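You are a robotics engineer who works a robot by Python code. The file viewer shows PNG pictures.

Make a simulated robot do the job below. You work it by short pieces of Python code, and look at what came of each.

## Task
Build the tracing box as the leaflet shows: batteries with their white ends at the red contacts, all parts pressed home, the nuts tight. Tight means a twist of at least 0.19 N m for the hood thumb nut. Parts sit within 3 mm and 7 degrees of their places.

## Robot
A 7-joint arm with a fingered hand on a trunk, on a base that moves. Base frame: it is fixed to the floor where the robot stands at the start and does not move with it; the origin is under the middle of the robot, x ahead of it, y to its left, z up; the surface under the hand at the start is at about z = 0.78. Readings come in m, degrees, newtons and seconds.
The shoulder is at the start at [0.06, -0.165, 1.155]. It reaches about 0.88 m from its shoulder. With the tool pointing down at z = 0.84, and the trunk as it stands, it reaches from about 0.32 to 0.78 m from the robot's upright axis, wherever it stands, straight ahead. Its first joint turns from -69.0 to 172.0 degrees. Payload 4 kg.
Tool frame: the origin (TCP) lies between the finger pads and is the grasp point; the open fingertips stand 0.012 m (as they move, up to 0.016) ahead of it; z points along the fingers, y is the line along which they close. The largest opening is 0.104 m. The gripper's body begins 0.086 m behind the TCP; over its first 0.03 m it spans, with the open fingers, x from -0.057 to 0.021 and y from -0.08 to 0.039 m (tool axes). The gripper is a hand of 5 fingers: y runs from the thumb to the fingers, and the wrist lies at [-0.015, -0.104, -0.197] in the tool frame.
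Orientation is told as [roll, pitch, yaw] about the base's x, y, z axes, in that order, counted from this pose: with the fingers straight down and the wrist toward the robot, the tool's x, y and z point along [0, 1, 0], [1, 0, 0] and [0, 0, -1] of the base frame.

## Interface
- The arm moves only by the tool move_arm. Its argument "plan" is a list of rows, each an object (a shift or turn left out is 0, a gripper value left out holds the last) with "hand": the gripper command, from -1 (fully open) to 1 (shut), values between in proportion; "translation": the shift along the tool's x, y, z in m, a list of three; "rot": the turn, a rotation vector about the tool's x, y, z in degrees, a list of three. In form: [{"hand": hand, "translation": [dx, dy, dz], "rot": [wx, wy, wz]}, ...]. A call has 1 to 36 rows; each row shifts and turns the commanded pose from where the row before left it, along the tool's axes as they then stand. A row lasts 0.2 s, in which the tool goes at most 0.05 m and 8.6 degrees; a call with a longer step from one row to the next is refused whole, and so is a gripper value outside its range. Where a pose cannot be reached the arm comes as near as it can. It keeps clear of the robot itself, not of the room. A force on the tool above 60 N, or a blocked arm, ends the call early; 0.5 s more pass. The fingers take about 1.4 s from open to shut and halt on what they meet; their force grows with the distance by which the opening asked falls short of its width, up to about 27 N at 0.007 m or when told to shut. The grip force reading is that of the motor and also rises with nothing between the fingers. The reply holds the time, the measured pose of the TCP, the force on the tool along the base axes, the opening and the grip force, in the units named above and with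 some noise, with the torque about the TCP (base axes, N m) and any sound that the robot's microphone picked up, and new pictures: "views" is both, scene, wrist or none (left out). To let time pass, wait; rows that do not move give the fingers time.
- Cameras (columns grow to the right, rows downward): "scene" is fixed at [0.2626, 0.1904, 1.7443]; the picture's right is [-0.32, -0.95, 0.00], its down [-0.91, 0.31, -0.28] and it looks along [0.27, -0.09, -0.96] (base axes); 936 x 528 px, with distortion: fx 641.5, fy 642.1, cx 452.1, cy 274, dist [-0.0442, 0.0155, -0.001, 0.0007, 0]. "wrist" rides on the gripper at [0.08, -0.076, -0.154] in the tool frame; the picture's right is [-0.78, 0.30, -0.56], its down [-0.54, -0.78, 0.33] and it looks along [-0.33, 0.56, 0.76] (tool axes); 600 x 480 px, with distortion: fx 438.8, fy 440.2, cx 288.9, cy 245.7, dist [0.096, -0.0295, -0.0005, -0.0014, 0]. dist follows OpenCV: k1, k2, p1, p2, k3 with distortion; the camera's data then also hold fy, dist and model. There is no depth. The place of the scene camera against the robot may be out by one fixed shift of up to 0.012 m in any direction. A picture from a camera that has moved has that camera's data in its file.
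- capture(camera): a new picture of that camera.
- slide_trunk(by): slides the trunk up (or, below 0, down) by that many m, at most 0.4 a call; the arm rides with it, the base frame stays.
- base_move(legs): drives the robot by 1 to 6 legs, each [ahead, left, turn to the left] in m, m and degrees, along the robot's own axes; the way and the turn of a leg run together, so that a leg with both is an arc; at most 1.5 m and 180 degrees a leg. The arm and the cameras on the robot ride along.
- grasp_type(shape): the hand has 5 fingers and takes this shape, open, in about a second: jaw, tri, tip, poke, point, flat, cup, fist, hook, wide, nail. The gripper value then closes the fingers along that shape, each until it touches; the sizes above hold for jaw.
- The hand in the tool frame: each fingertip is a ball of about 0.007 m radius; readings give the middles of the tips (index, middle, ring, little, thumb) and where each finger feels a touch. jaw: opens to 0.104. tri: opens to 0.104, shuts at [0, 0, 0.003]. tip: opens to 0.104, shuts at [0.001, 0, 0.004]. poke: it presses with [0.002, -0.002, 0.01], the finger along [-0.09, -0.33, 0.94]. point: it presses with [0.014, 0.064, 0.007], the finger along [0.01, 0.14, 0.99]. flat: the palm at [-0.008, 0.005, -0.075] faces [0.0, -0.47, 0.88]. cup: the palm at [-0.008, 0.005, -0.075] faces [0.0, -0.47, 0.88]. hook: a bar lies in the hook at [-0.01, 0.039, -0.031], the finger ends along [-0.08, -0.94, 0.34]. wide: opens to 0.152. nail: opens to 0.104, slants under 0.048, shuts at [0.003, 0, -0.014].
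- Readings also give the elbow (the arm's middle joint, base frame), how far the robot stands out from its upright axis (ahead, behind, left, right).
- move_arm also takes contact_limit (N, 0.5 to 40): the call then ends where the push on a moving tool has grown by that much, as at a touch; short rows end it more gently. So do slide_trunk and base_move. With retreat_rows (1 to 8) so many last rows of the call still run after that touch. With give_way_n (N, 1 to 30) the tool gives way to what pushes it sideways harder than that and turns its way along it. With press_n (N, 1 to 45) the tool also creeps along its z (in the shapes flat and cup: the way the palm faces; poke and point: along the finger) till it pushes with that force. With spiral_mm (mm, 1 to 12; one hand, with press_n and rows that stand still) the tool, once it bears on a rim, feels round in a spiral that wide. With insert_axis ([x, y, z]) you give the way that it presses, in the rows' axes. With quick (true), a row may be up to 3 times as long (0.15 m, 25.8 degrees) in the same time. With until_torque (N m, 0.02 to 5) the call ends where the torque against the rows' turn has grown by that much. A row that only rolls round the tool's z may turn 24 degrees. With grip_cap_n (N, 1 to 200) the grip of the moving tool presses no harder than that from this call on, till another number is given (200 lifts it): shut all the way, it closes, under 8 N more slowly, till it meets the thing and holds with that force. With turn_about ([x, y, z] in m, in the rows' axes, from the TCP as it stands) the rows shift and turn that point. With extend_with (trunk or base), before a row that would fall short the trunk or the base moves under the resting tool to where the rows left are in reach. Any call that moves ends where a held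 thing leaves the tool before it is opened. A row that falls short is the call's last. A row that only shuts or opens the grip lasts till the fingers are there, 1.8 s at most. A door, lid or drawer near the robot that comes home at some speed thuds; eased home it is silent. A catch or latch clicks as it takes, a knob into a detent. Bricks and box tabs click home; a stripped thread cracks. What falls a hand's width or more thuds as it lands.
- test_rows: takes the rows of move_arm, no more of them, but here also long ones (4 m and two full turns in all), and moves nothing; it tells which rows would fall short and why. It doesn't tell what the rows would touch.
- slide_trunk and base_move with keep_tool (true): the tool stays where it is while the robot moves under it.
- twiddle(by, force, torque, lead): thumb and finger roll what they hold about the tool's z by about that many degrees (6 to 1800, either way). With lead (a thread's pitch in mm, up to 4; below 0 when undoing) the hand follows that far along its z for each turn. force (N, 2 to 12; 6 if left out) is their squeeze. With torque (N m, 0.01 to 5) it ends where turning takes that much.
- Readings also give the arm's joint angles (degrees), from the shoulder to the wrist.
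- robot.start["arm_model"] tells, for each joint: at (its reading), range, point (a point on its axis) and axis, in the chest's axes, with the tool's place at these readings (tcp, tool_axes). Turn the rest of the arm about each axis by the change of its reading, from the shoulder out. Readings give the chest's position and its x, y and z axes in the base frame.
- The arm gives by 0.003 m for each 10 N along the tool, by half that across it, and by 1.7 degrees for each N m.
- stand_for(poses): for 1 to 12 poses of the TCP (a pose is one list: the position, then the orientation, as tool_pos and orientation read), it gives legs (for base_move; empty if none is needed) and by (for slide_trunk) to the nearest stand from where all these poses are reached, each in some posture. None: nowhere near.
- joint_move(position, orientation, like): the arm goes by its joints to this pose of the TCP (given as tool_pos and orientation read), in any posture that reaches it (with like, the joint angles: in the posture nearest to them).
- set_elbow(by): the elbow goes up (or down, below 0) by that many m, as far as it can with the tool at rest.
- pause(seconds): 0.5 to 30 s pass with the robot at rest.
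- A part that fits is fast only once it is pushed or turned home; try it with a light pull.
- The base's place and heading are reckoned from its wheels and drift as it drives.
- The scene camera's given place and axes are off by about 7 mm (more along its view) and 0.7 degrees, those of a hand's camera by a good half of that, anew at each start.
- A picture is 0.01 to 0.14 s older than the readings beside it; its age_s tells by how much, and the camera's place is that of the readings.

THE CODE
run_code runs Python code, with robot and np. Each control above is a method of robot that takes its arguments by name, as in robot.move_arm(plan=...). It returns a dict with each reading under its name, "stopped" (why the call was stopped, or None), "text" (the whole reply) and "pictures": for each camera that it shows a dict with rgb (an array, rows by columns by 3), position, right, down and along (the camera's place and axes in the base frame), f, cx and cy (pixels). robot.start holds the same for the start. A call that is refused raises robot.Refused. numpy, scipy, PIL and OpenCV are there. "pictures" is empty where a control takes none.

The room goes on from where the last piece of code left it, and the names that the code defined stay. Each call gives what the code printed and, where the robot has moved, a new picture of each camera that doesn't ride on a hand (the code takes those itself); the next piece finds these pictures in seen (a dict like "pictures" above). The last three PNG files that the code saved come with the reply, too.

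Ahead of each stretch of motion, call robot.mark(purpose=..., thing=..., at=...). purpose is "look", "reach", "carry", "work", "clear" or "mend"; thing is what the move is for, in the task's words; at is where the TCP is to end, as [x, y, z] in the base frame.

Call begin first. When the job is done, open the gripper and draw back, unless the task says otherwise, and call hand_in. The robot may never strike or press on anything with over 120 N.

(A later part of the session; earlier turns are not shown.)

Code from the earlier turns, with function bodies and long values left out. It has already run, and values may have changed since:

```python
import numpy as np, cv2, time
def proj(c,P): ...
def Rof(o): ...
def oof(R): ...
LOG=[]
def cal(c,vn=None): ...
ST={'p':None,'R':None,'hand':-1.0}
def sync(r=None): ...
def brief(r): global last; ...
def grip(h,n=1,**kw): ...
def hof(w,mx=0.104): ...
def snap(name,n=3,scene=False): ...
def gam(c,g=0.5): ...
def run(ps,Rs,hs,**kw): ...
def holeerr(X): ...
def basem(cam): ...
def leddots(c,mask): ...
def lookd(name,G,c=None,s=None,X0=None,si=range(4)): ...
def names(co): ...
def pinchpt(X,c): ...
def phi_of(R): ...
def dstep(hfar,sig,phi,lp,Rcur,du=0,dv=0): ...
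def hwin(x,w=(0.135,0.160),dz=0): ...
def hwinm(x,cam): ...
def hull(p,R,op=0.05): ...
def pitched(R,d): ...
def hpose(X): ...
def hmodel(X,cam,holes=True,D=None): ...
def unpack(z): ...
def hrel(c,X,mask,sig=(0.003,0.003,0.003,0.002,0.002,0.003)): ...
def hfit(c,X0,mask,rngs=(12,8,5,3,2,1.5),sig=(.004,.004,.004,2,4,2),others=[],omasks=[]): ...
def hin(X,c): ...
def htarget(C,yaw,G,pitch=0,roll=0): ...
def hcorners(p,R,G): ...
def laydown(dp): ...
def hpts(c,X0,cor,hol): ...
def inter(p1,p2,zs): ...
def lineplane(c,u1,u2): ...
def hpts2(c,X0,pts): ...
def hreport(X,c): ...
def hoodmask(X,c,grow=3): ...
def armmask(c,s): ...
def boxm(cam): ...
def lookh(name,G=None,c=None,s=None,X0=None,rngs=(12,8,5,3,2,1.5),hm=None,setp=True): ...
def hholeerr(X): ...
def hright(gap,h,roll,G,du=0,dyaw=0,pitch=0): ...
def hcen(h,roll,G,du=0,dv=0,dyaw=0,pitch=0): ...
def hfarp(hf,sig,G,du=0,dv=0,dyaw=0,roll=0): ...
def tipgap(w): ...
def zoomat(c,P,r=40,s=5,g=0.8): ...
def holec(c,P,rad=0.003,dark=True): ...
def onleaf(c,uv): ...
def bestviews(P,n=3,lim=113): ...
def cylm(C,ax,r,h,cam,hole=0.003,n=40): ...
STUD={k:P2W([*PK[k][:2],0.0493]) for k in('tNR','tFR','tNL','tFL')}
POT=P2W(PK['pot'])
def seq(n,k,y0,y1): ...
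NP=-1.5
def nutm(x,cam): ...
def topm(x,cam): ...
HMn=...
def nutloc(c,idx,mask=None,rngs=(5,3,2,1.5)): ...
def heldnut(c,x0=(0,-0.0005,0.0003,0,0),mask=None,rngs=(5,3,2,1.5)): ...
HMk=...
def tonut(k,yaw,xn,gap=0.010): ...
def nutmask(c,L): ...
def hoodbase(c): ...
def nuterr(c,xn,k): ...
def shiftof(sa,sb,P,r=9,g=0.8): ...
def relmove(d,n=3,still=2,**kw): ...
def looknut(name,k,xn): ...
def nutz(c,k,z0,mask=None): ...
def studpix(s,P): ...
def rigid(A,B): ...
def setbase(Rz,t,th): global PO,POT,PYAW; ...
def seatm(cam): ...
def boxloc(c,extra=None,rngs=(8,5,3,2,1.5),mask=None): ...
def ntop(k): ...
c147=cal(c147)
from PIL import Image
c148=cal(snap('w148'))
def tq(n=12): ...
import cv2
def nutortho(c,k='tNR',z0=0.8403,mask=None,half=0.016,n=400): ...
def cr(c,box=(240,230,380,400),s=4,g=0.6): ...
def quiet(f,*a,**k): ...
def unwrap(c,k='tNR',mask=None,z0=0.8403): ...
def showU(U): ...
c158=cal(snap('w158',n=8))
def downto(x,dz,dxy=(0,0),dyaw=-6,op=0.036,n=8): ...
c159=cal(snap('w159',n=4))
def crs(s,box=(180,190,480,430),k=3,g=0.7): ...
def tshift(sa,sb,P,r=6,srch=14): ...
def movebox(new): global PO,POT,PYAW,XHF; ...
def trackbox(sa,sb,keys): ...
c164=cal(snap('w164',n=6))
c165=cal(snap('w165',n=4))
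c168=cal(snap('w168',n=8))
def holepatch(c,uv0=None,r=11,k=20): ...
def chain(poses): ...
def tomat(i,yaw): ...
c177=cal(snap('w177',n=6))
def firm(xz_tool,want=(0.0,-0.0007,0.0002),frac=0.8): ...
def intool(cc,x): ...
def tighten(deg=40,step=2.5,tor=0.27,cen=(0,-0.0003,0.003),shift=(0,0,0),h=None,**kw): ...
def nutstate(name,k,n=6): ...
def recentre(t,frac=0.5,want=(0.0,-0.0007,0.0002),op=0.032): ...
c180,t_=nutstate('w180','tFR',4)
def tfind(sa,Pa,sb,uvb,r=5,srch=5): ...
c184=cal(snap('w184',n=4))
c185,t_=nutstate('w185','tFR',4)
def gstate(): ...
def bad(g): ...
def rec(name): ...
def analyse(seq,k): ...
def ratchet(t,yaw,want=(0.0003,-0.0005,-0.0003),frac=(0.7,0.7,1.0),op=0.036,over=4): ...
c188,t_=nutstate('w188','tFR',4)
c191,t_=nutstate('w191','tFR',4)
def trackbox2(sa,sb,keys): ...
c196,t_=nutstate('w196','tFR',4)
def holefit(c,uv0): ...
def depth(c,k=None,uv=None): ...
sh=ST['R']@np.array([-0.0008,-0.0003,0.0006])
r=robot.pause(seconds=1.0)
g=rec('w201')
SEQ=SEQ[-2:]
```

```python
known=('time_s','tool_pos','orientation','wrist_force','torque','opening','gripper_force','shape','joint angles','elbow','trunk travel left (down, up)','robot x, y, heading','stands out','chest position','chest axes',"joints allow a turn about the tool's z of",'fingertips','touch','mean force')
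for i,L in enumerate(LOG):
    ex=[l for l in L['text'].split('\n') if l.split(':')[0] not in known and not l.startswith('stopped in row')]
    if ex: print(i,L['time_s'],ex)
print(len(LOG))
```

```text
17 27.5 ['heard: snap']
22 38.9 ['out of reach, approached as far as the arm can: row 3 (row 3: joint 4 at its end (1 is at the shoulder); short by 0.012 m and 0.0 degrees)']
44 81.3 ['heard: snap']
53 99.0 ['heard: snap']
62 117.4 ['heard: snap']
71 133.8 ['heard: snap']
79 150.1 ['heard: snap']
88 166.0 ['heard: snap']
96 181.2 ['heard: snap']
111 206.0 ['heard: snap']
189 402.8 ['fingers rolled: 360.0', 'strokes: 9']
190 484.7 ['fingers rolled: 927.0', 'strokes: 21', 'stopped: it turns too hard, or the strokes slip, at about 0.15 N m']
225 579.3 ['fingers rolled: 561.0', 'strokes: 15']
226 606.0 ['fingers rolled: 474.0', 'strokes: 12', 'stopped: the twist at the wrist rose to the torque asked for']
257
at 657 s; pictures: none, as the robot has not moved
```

```python
def swingback(yaw,d=(0,0,0),op=0.036,over=3):
    sync()
    quiet(grip,hof(op),1)
    g=gstate()
    if np.abs(g['F']).max()>3: print('force after opening',g); return
    sync()
    pa,Ra=ST['p'].copy(),ST['R'].copy()
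    y0=oof(Ra)[2]
    pb=pa+Ra@np.array(d)
    n=max(2,int(np.ceil((yaw+over-y0)/8)))
    ys=list(np.linspace(y0,yaw+over,n+1)[1:])+[yaw+over/2,yaw,yaw]
    fr=np.minimum(1,np.arange(1,len(ys)+1)/(n+1))
    return run([pa+(pb-pa)*f for f in fr],[Rof([0,NP,y]) for y in ys],[hof(op)]*len(ys),contact_limit=4)
r=swingback(38,(0,0,0.0002))
c202,t_=nutstate('w202','tFR',6)
print(depth(c202,'tFR'))
```

```text
time_s: 661.1 | tool_pos: [0.5553, 0.2061, 0.8435] | orientation: [-0.2, -1.7, 38.3] | wrist_force: [0.0, 0.1, -0.7] | torque: [-0.03, 0.0, 0.01] | opening: 0.0346 | gripper_force: 0.0 | fingertips: [[-0.0007, 0.026, 0.0054], [-0.01, -0.0038, -0.0474], [-0.0248, -0.0071, -0.0561], [-0.0366, -0.0078, -0.0615], [0.0007, -0.0264, 0.0023]] | joint angles: [83.5, 32.7, -104.9, 110.8, -135.9, 49.6, -121.5] | elbow: [0.4056, -0.1709, 1.1269] | joints allow a turn about the tool's z of: [330.0, -30.0]
   err mm [1.7 0.4 0.3] deg [-0.03 -0.28  0.29]
mount [ 0.0806 -0.0755 -0.1538] [-0.07  0.06  0.04]
epnp n 144 med 0.13 mm [-0.3  0.9 -1.1] deg [-0.25  0.08  0.65] {}
tool [0.555  0.2074 0.842 ] [0.5553, 0.2061, 0.8435]
nut top over hood mm 12.10 xy [-0.   0.4] in tool [0.  0.4 1.7]
phase 10.61743264083694 amp 0.02017932690867531 [0.55533085 0.20766869 0.84038242]
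T about nut 0.010 F tool [0.1 0.  0.7] G 0.0 stopped None
[-1.66  0.66  1.79  5.58  6.9   0.66]
at 661 s; pictures: scene, o.png, a.png
```

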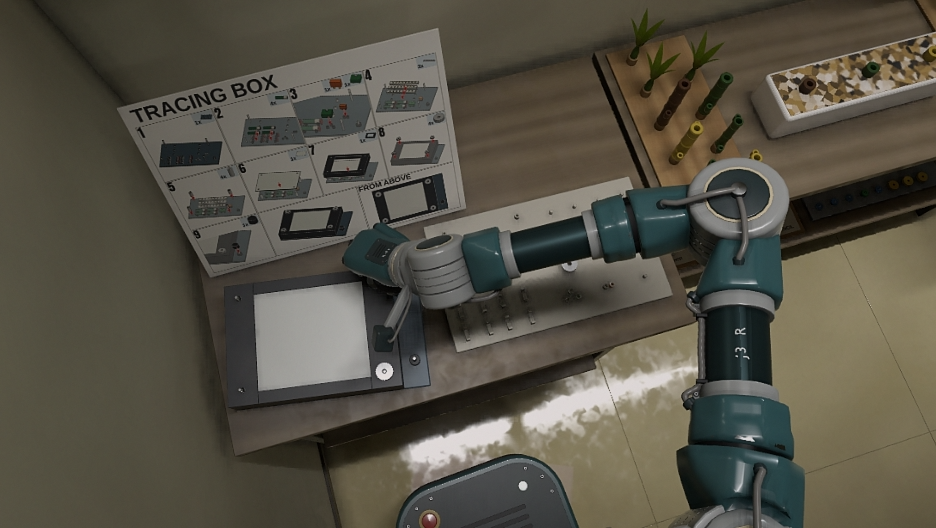

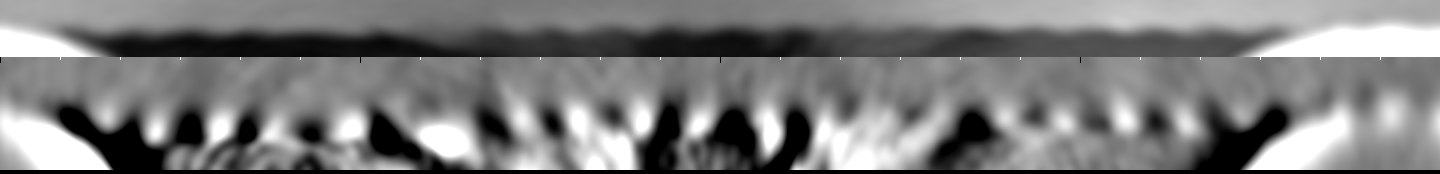

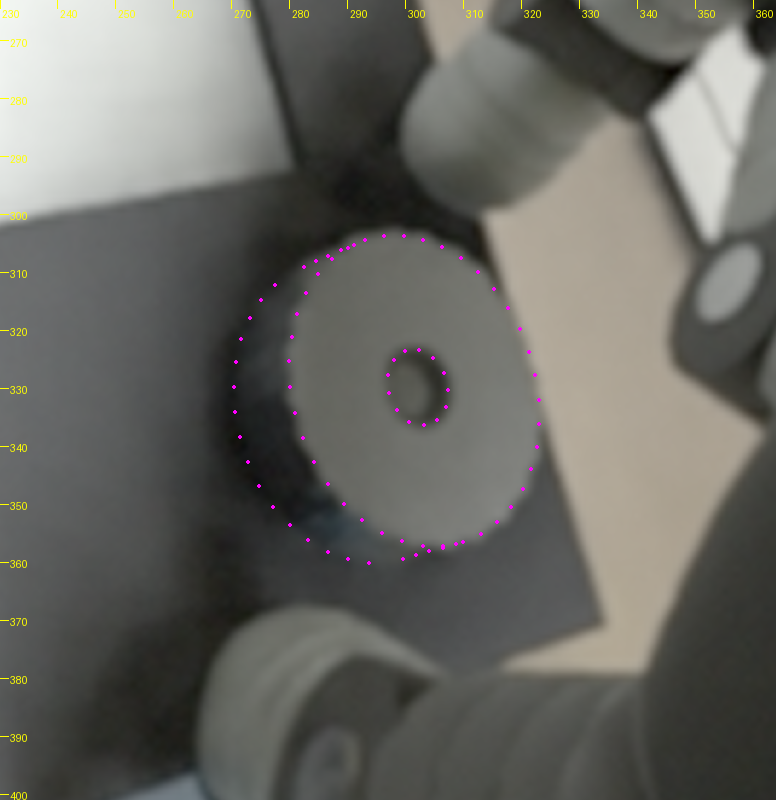

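```python
def pinch():
    sync()
    quiet(grip,1,1,grip_cap_n=6); g=gstate()
    if g['D']<33 or bad(g): print('odd light grip',g); return None
    quiet(grip,1,3,grip_cap_n=200); g=gstate()
    if g['G']<25 and not bad(g): quiet(grip,1,2)
    return gstate()
SEQ=[]
g=pinch()
if g:
    g=rec('w203')
    for i in range(6):
        if bad(g) or g['T']>=0.21: break
        quiet(tighten,7,3.5,max(0.25-max(g['T'],0),0.04),cen=(0,0.0,0.003),shift=(0,0,-0.0003)); g=rec('w203%d'%i)
        if g['stopped']: break
    if bad(g) and g['D']>20:
        print('BAD -> open'); sync(); grip(hof(0.036),1)
    analyse(SEQ,'tFR')
```

```text
{'D': 33.9, 'xi': np.float64(0.2), 'xt': np.float64(0.0), 'F': array([-0.4,  1.8, -0.2]), 'T': -0.04, 'G': 26.9, 'yaw': 38.2, 't': 663.6, 'stopped': None}
{'D': 33.5, 'xi': np.float64(0.2), 'xt': np.float64(-2.2), 'F': array([ 2.7,  0.4, -0.5]), 'T': 0.06, 'G': 27.2, 'yaw': 31.0, 't': 664.4, 'stopped': None}
{'D': 32.9, 'xi': np.float64(0.5), 'xt': np.float64(-2.9), 'F': array([ 3.2,  1.9, -1. ]), 'T': 0.16, 'G': 27.0, 'yaw': 24.5, 't': 665.2, 'stopped': None}
{'D': 33.2, 'xi': np.float64(0.5), 'xt': np.float64(-1.9), 'F': array([3. , 0.9, 0.3]), 'T': 0.17, 'G': 27.0, 'yaw': 17.6, 't': 665.8, 'stopped': None}
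{'D': 33.5, 'xi': np.float64(0.5), 'xt': np.float64(-0.3), 'F': array([ 3.1,  2.2, -0. ]), 'T': 0.2, 'G': 27.2, 'yaw': 10.5, 't': 666.5, 'stopped': None}
{'D': 33.5, 'xi': np.float64(0.5), 'xt': np.float64(-0.3), 'F': array([3.5, 3. , 0.4]), 'T': 0.21, 'G': 27.0, 'yaw': 3.5, 't': 667.4, 'stopped': None}
yaw 38.2 T -0.04 nut in tool [-0.4  0.3  1.9] xi,xt 0.2 0.0 F [-0.4  1.8 -0.2]
yaw 31.0 T 0.06 nut in tool [-1.3  0.5  1.9] xi,xt 0.2 -2.2 F [ 2.7  0.4 -0.5]
yaw 24.5 T 0.16 nut in tool [-1.8  0.6  2. ] xi,xt 0.5 -2.9 F [ 3.2  1.9 -1. ]
yaw 17.6 T 0.17 nut in tool [-1.2  0.7  2.4] xi,xt 0.5 -1.9 F [3.  0.9 0.3]
yaw 10.5 T 0.2 nut in tool [-0.3  0.8  2.5] xi,xt 0.5 -0.3 F [ 3.1  2.2 -0. ]
yaw 3.5 T 0.21 nut in tool [-1.2  1.5  4.2] xi,xt 0.5 -0.3 F [3.5 3.  0.4]
phase 10.499433592546938 amp 0.007601361960911964 [0.55530165 0.20763012 0.84040105]
phase 9.833236328143737 amp 0.009228084898405476 [0.5553988  0.20763002 0.8403302 ]
phase 8.841588490206025 amp 0.011153196320603825 [0.55539424 0.2075857  0.84025812]
phase 2.167531208157107 amp 0.01097572256793441 [0.55543959 0.20758577 0.84019267]
phase 7.533229540020936 amp 0.01299863792040398 [0.55549881 0.20758757 0.84019441]
phase 0.015755132746794652 amp 0.013943163639862588 [0.55549819 0.20754374 0.8401743 ]
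at 667 s; pictures: scene, a.png, o.png
```

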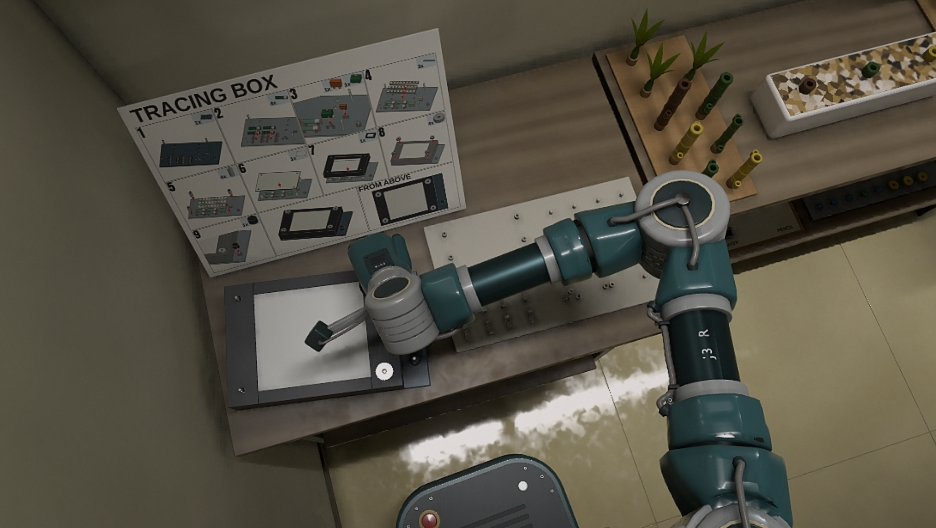

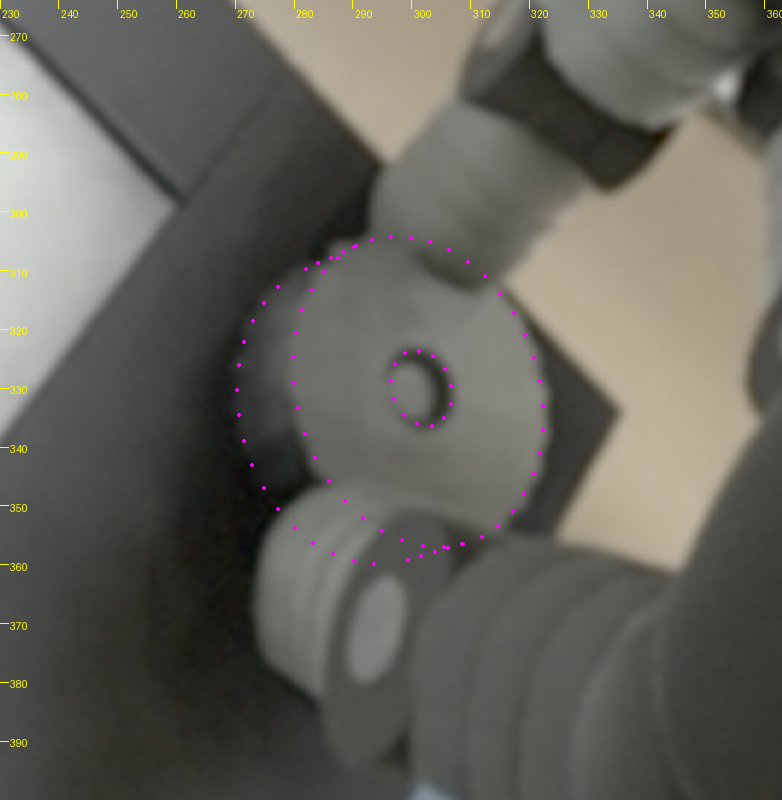

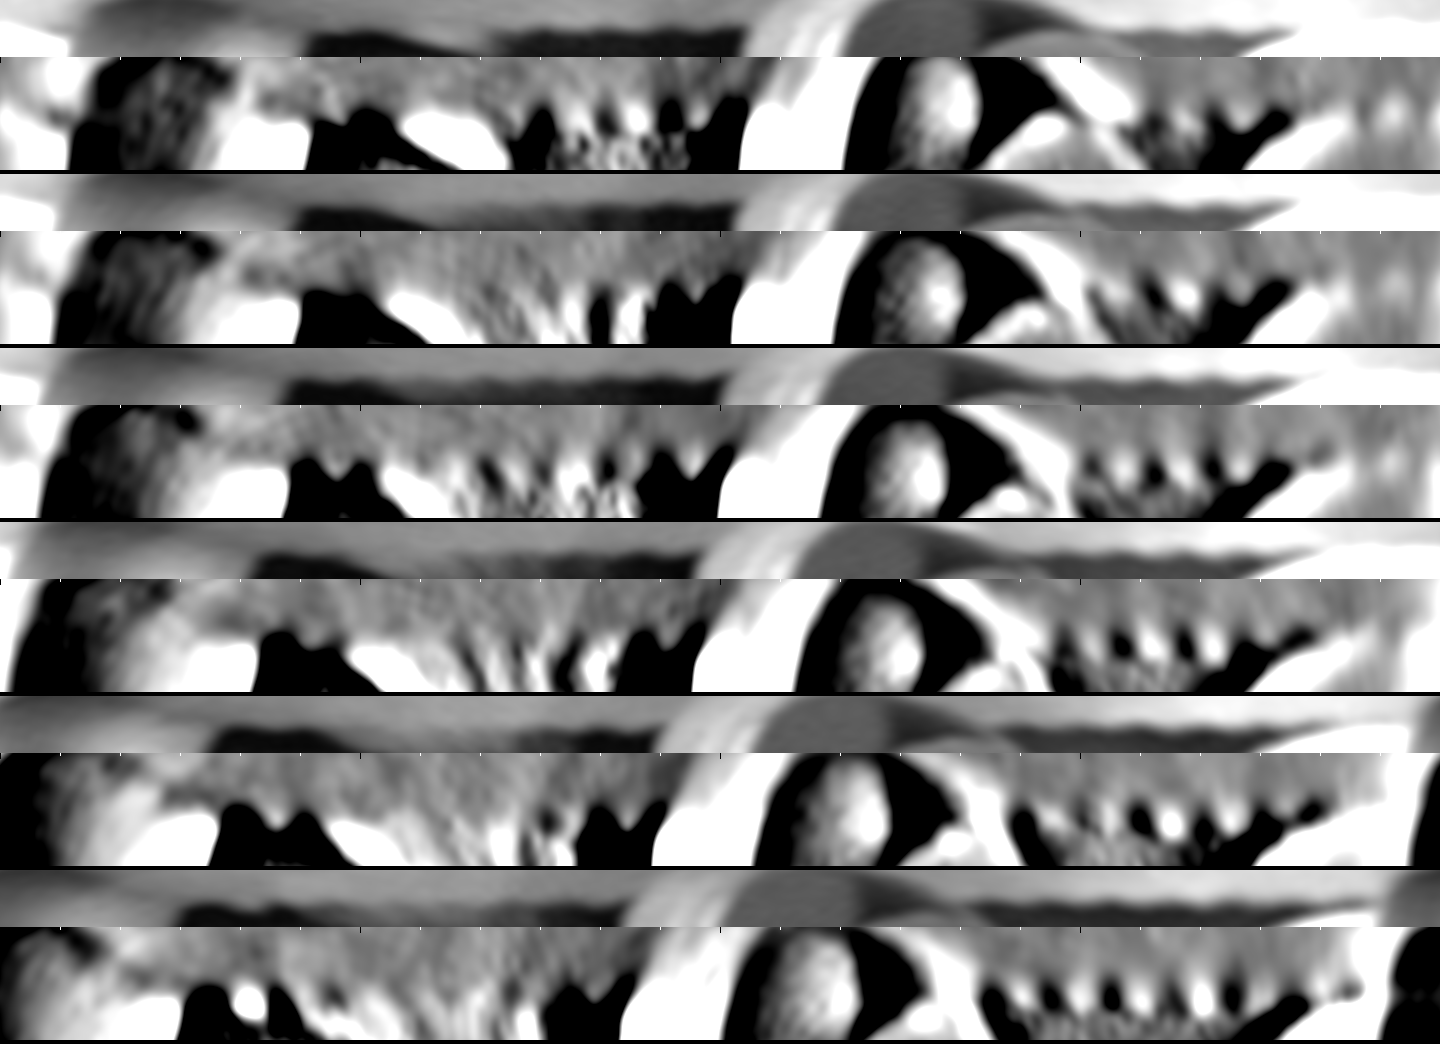

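```python
r=swingback(38,(0,0,-0.0008))
c204,t_=nutstate('w204','tFR',4)
```

```text
time_s: 671.6 | tool_pos: [0.5559, 0.2072, 0.8433] | orientation: [0.1, -1.0, 37.5] | wrist_force: [0.1, 1.0, -0.6] | torque: [-0.01, 0.0, -0.01] | opening: 0.0377 | gripper_force: 0.0 | fingertips: [[-0.0003, 0.0248, 0.0042], [-0.0088, -0.0039, -0.0469], [-0.0253, -0.0069, -0.0549], [-0.0362, -0.0078, -0.062], [0.0018, -0.0262, 0.0026]] | joint angles: [82.9, 32.6, -104.1, 110.5, -135.1, 50.6, -121.7] | elbow: [0.4032, -0.1705, 1.121] | joints allow a turn about the tool's z of: [320.0, -30.0]
   err mm [-0.2 -0.4  0.7] deg [-0.23  0.46 -0.5 ]
mount [ 0.0814 -0.0774 -0.1546] [ 0.05  0.   -0.05]
epnp n 140 med 0.13 mm [ 0.5 -0.1 -1.8] deg [-0.25  0.1   0.29] {}
tool [0.5545 0.2073 0.8419] [0.5559, 0.2072, 0.8433]
nut top over hood mm 12.16 xy [-0.   0.5] in tool [-0.2  0.9  1.5]
phase 10.665078878039825 amp 0.022824354657572654 [0.55534597 0.20770209 0.84044169]
T about nut -0.011 F tool [0.7 0.7 0.6] G 0.0 stopped None
at 672 s; pictures: scene, a.png, o.png
```

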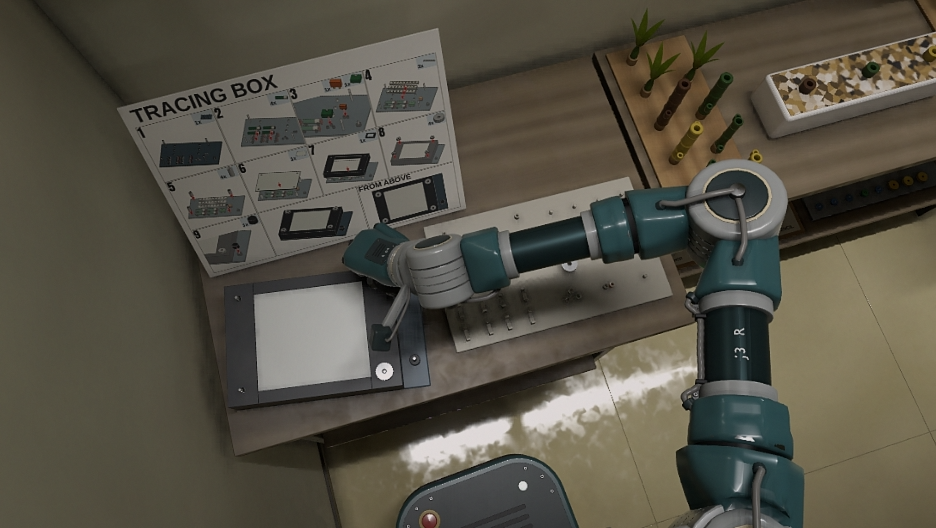

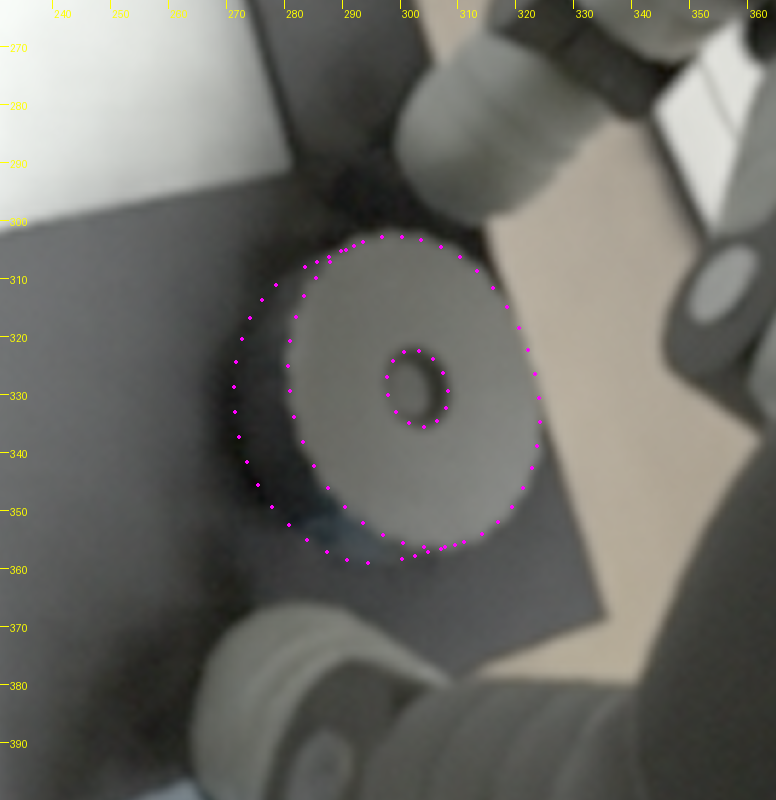

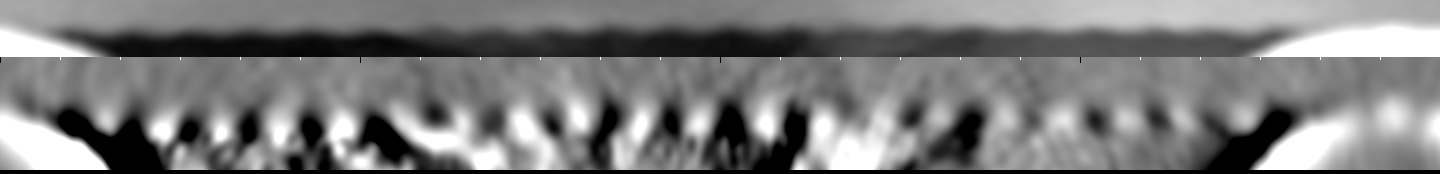

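```python
SEQ=[]
g=pinch()
if g:
    g=rec('w205')
    for i,d in enumerate([17.5,7,7]):
        if bad(g) or g['T']>=0.245: break
        quiet(tighten,d,3.5,max(0.28-max(g['T'],0),0.04),cen=(0,0.0003,0.003),shift=(0,0,-0.00006*d)); g=rec('w205%d'%i)
        if g['stopped']: break
    if bad(g) and g['D']>20:
        print('BAD -> open'); sync(); grip(hof(0.036),1)
    analyse(SEQ,'tFR')
```

```text
{'D': 32.6, 'xi': np.float64(-0.3), 'xt': np.float64(0.9), 'F': array([-1.3,  0.6,  0.6]), 'T': -0.06, 'G': 27.1, 'yaw': 37.4, 't': 674.4, 'stopped': None}
{'D': 32.9, 'xi': np.float64(0.5), 'xt': np.float64(-3.8), 'F': array([ 3. , -1.2, -1.9]), 'T': 0.13, 'G': 26.8, 'yaw': 20.0, 't': 675.8, 'stopped': None}
{'D': 31.9, 'xi': np.float64(1.3), 'xt': np.float64(-5.3), 'F': array([ 4.1, -0.1, -2.6]), 'T': 0.22, 'G': 26.9, 'yaw': 13.3, 't': 676.6, 'stopped': None}
{'D': 31.6, 'xi': np.float64(1.3), 'xt': np.float64(-2.9), 'F': array([ 1.7,  0.5, -1.4]), 'T': 0.25, 'G': 26.5, 'yaw': 6.3, 't': 677.4, 'stopped': None}
yaw 37.4 T -0.06 nut in tool [0.4 1.3 1.3] xi,xt -0.3 0.9 F [-1.3  0.6  0.6]
yaw 20.0 T 0.13 nut in tool [-1.5  0.7  1.3] xi,xt 0.5 -3.8 F [ 3.  -1.2 -1.9]
yaw 13.3 T 0.22 nut in tool [-1.2  0.7  1.5] xi,xt 1.3 -5.3 F [ 4.1 -0.1 -2.6]
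yaw 6.3 T 0.25 nut in tool [-1.1  1.6  2.9] xi,xt 1.3 -2.9 F [ 1.7  0.5 -1.4]
phase 10.966561549718335 amp 0.012053552431850214 [0.55537489 0.20771419 0.84053043]
phase 10.127217031093522 amp 0.011153669589485092 [0.55546675 0.20763593 0.84021413]
phase 10.124284718688113 amp 0.009328787591053218 [0.55551954 0.20761588 0.84027019]
phase 1.2383003034064115 amp 0.010815856354418686 [0.555532   0.20764437 0.8402476 ]
at 677 s; pictures: scene, a.png, o.png, w.png
```

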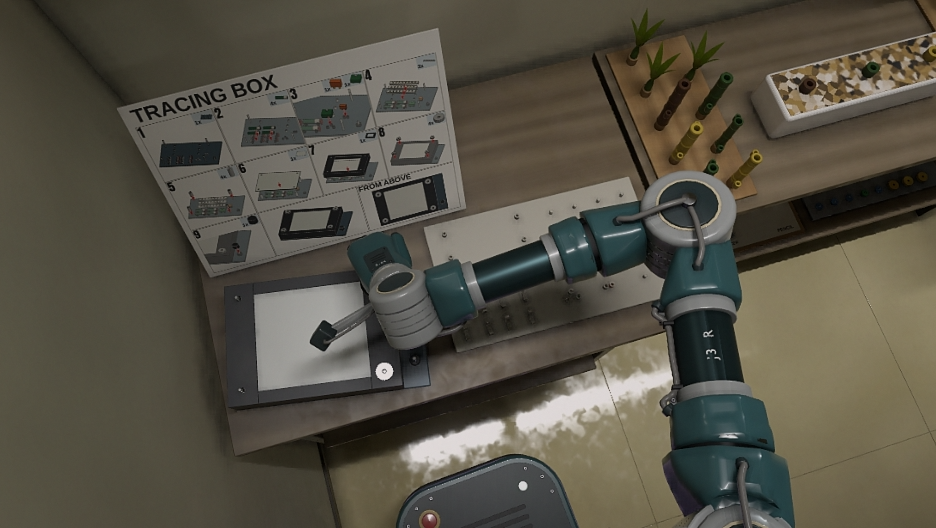

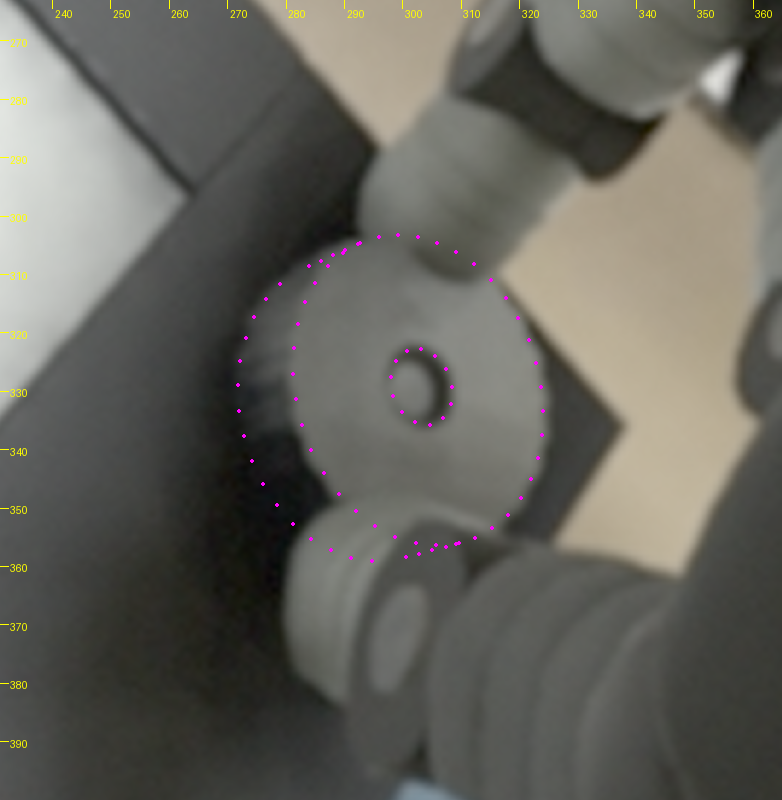

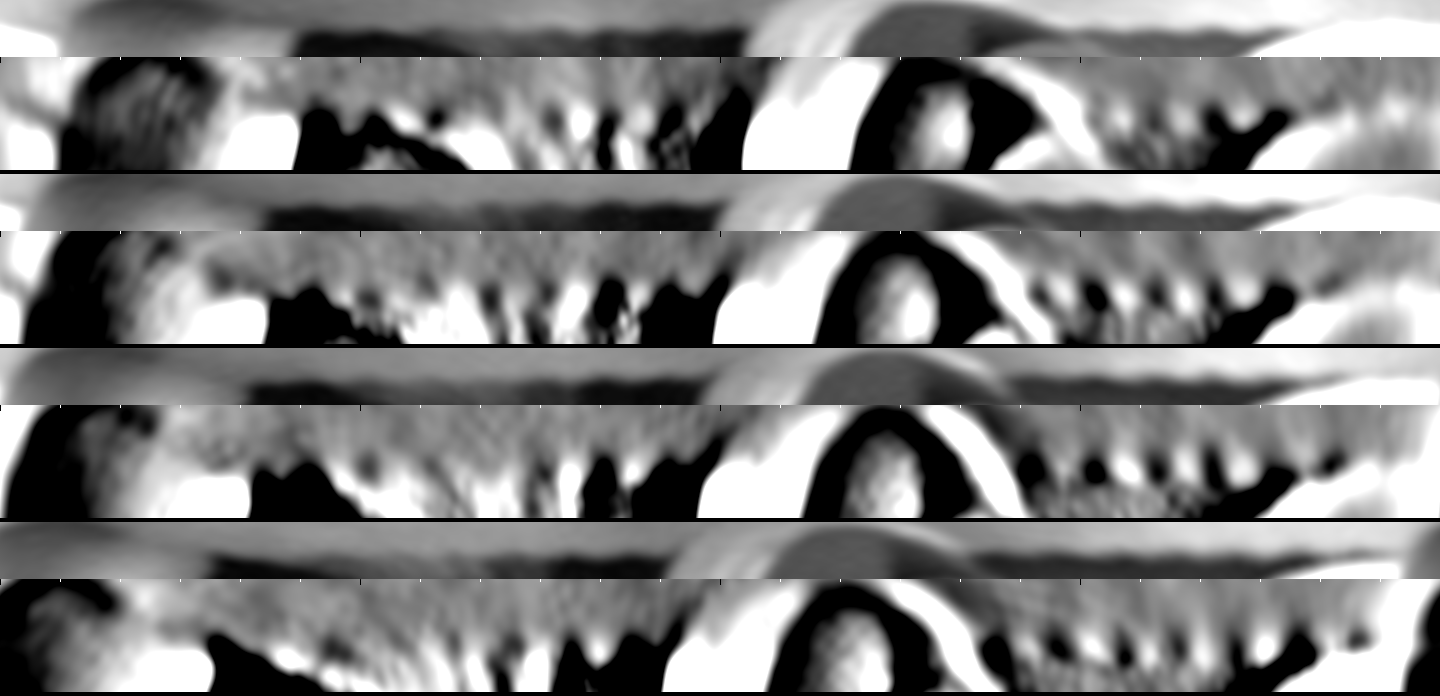

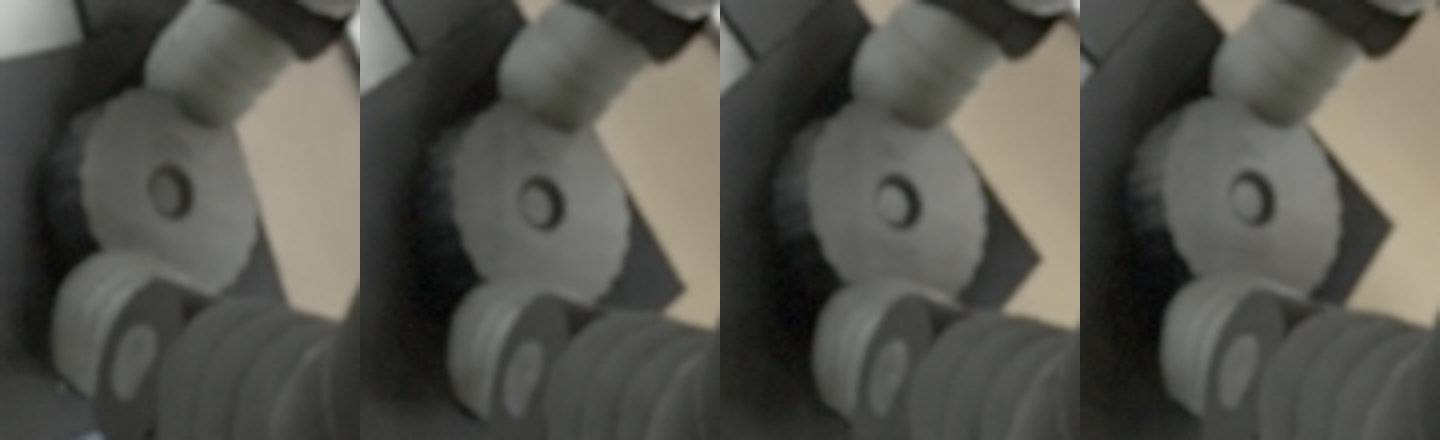

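```python
robot.mark(purpose='clear',thing='thumb nut',at=[float(STUD['tFR'][0]),float(STUD['tFR'][1]),0.866])
sync()
r=grip(hof(0.038),1)
c206=cal(snap('w206',n=4)); cc,xz=nutz(c206,'tFR',0.8402,mask=HMn); showU([unwrap(c206,'tFR',mask=HMn)])
sync()
print(POT,STUD)
for k,ya,yb in [('tFL',66,20),('tFL',60,20),('tNL',78,30),('tNL',72,30)]:
    p=np.r_[STUD[k][:2],0.8415]
    print(k,ya,chain([(p+[0,0,0.025],Rof([0,NP,40])),(p+[0,0,0.02],Rof([0,NP,ya])),(p,Rof([0,NP,ya])),(p,Rof([0,NP,yb]))]))
for ya in [-12,0,10]:
    print('pot',ya,chain([(POT+[0,0,0.06],Rof([0,NP,ya])),(POT+[0,0,0.0],Rof([0,NP,ya]))]))
```

```text
time_s: 679.0 | tool_pos: [0.5545, 0.207, 0.8413] | orientation: [-0.1, -1.0, 6.0] | wrist_force: [-0.3, 0.9, -0.1] | mean force: [0.12, 0.0, 1.01] | torque: [0.0, -0.01, 0.02] | opening: 0.0401 | gripper_force: 0.0 | fingertips: [[-0.0008, 0.0266, 0.0042], [-0.009, -0.0036, -0.0474], [-0.0252, -0.0069, -0.0566], [-0.0363, -0.0082, -0.0616], [-0.0003, -0.0274, 0.0031]] | joint angles: [77.8, 25.5, -99.6, 111.6, -144.7, 78.0, -90.1] | elbow: [0.4174, -0.1298, 1.0964] | joints allow a turn about the tool's z of: [290.0, -60.0]
   err mm [ 0.   0.3 -1.1] deg [-0.13  0.29 -0.3 ]
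mount [ 0.0808 -0.0765 -0.1541] [0.06 0.   0.1 ]
epnp n 119 med 0.14 mm [-1.4  0.3  0.8] deg [-0.2   0.09  0.31] {}
tool [0.5525 0.2081 0.842 ] [0.5545, 0.207, 0.8413]
nut top over hood mm 11.81 xy [0.  0.3] in tool [-0.8  2.7  1.9]
phase 0.1962087082036269 amp 0.024725710212954204 [0.55539385 0.20755242 0.84008715]
[0.43040053 0.19002716 0.80695694] {'tNR': array([0.42205314, 0.23571683, 0.83837245]), 'tFR': array([0.55536937, 0.2072257 , 0.83837245]), 'tNL': array([0.46576414, 0.43741163, 0.83837245]), 'tFL': array([0.59864779, 0.40902045, 0.83837245])}
tFL 66 every row is in reach
tFL 60 every row is in reach
tNL 78 every row is in reach
tNL 72 every row is in reach
pot -12 every row is in reach
pot 0 every row is in reach
pot 10 every row is in reach
at 679 s; pictures: scene, a.png, o.png
```

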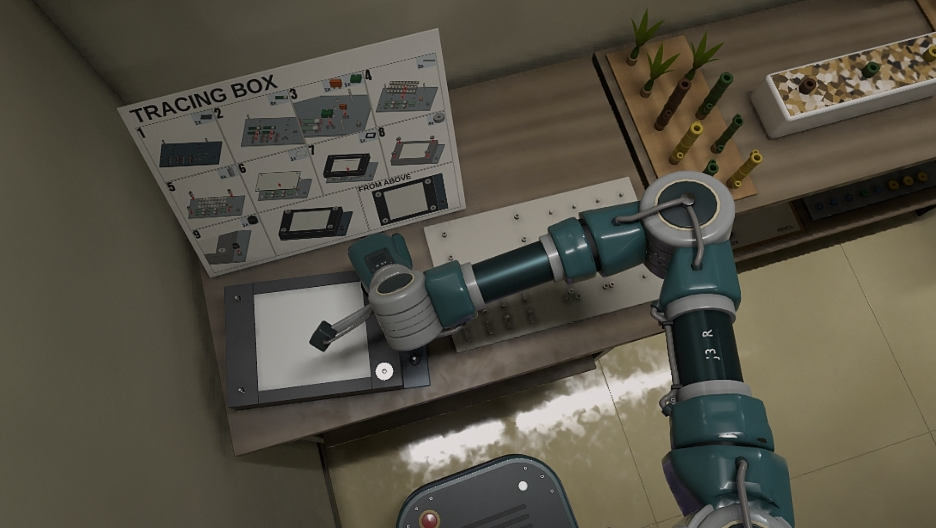

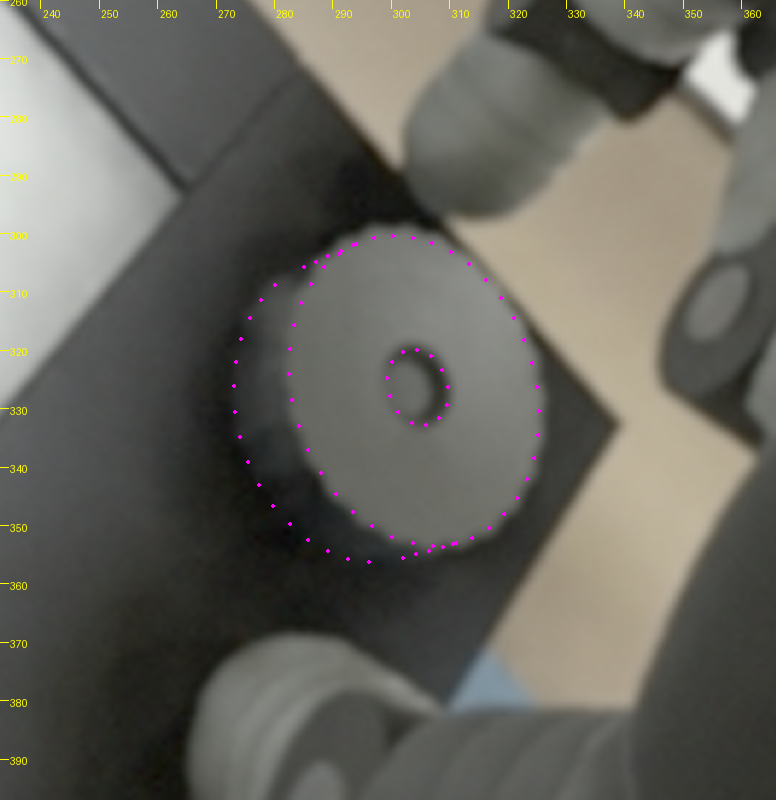

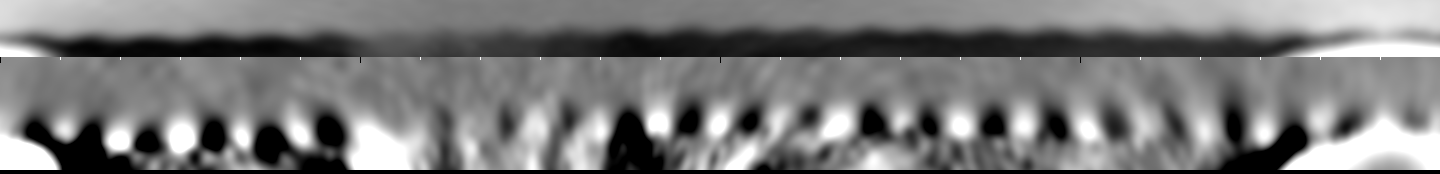

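```python
r=tomat(1,20)
c207=cal(snap('w207',n=3))
cc=nutloc(c207,[1,0])
Image.fromarray(np.clip(gam(c207,0.7)['rgb'],0,255).astype(np.uint8)).resize((1200,960)).save('w.png')
```

```text
time_s: 681.9 | tool_pos: [0.5428, -0.1292, 0.8219] | orientation: [0.5, -1.7, 19.7] | wrist_force: [-0.2, -0.6, -0.6] | mean force: [0.24, 0.0, -0.18] | torque: [-0.02, -0.03, -0.03] | opening: 0.0401 | gripper_force: 0.0 | fingertips: [[-0.0008, 0.0266, 0.0042], [-0.0091, -0.0045, -0.0468], [-0.0252, -0.0069, -0.0566], [-0.0363, -0.0082, -0.0616], [-0.0003, -0.0274, 0.0031]] | joint angles: [80.0, 79.4, -104.3, 112.5, -119.9, 32.4, -151.7] | elbow: [0.1875, -0.3327, 1.1385] | joints allow a turn about the tool's z of: [340.0, 0.0]
   err mm [ 1.8 -0.5 -3.1] deg [ 0.54 -0.02 -0.29]
mount [ 0.081  -0.0745 -0.1536] [-0.21  0.11 -0.2 ]
epnp n 102 med 0.25 mm [-1.3 -0.1 -0.2] deg [-0.01 -0.01  0.06] {}
tool [ 0.5422 -0.1289  0.8211] [0.5428, -0.1292, 0.8219] nut top in tool [ 0.5 -1.6 20.1]
at 682 s; pictures: scene, w.png
```

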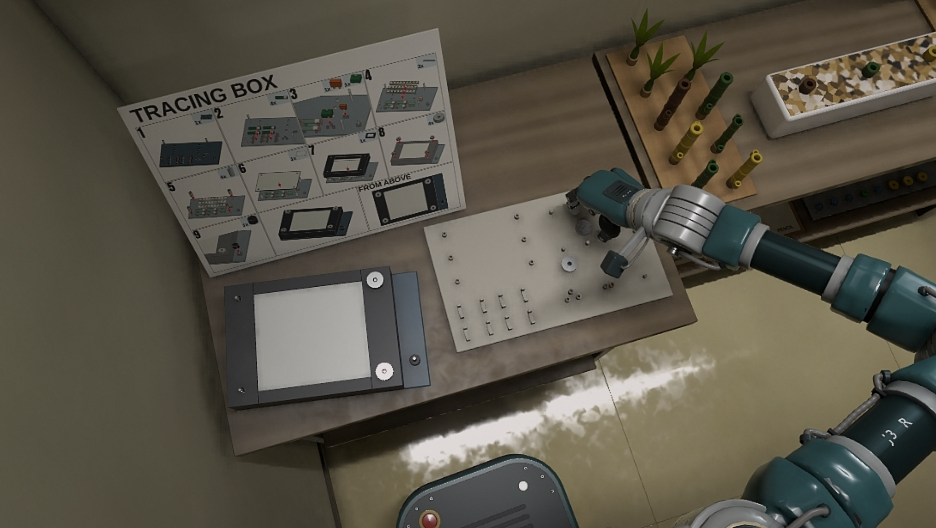

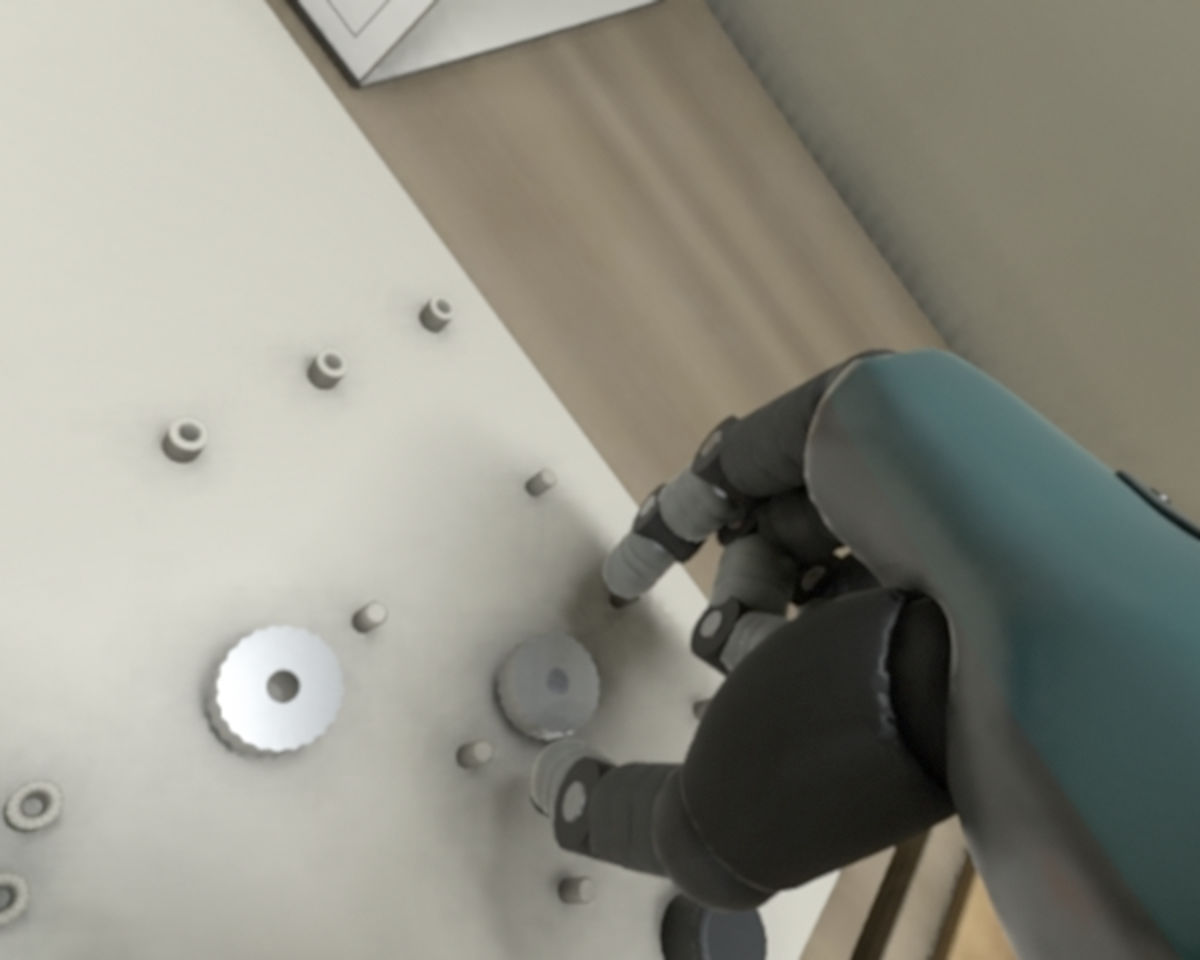

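```python
sync()
r=relmove(ST['R']@np.array([0.0002,-0.0003,0.0172]),n=4,still=1,contact_limit=4)
c208=cal(snap('w208',n=3))
cc=nutloc(c208,[1,0])
```

```text
time_s: 683.1 | tool_pos: [0.542, -0.1303, 0.8065] | orientation: [0.2, -1.5, 19.7] | wrist_force: [-0.4, 0.2, 0.9] | torque: [-0.05, 0.0, -0.01] | opening: 0.0401 | gripper_force: 0.2 | fingertips: [[-0.0008, 0.0266, 0.0042], [-0.0091, -0.0045, -0.0468], [-0.0252, -0.0069, -0.0566], [-0.0363, -0.0082, -0.0616], [-0.0003, -0.0274, 0.0031]] | joint angles: [78.0, 78.5, -104.7, 111.2, -122.5, 30.3, -150.0] | elbow: [0.1943, -0.3298, 1.1346] | joints allow a turn about the tool's z of: [340.0, -10.0]
   err mm [-0.9 -1.5  1.8] deg [-0.35  0.09 -0.01]
mount [ 0.081  -0.0763 -0.1533] [ 0.23 -0.02  0.08]
epnp n 106 med 0.25 mm [-0.7  0.1  0.4] deg [-0.01 -0.01  0.06] {}
tool [ 0.5411 -0.1289  0.806 ] [0.542, -0.1303, 0.8065] nut top in tool [ 0.1 -0.1  5. ]
at 683 s; pictures: scene
```

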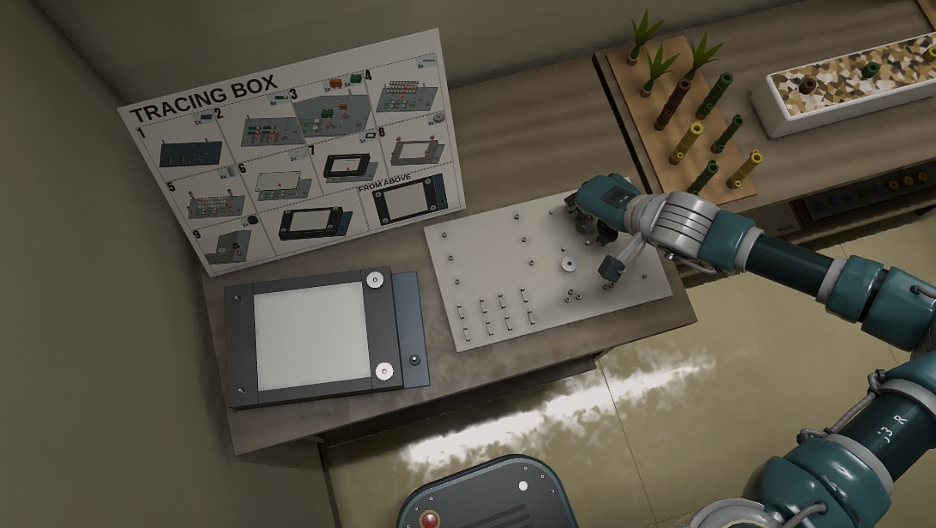

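```python
sync()
pa,Ra=ST['p'].copy(),ST['R'].copy()
pb=pa+Ra@np.array([0,0.0002,0.0037])
r=run([(pa+pb)/2,pb,pb,pb,pb,pb],[Ra]*6,[hof(0.034),hof(0.034),hof(0.034),1,1,1],grip_cap_n=7)
c209=cal(snap('w209',n=4))
xn=heldnut(c209)[0]
print(gstate())
Image.fromarray(cr(c209,(250,270,370,400),6)).save('w.png')
```

```text
time_s: 685.6 | tool_pos: [0.5407, -0.1297, 0.8012] | orientation: [0.2, -1.5, 19.7] | wrist_force: [-0.3, 0.2, -1.1] | mean force: [-0.01, -0.02, 0.26] | torque: [-0.01, 0.02, -0.01] | opening: 0.0191 | gripper_force: 6.8 | fingertips: [[-0.0001, 0.0155, 0.0043], [-0.0086, -0.0037, -0.0554], [-0.024, -0.0072, -0.0629], [-0.0364, -0.0074, -0.068], [0.0002, -0.0191, 0.0031]] | touch: [[-0.0009, 0.0118, 0.0036], -, -, -, [-0.0003, -0.0121, 0.0028]] | joint angles: [77.3, 78.1, -104.8, 110.9, -123.5, 29.9, -149.0] | elbow: [0.1972, -0.3318, 1.131] | joints allow a turn about the tool's z of: [340.0, 0.0]
   err mm [-1.6  0.5 -1.6] deg [0. 0. 0.]
mount [ 0.0803 -0.075  -0.1566] [ 0.17 -0.    0.14]
nut top in tool mm [-0.9 -1.2  0.3] tilt in tool [ 1.4 -0.5] axis world [-0.3  0. ]
{'D': 34.6, 'xi': np.float64(-0.1), 'xt': np.float64(0.2), 'F': array([ 0.3, -0.2,  1.1]), 'T': -0.01, 'G': 6.8, 'yaw': 19.7, 't': 685.6, 'stopped': None}
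at 686 s; pictures: scene, w.png
```

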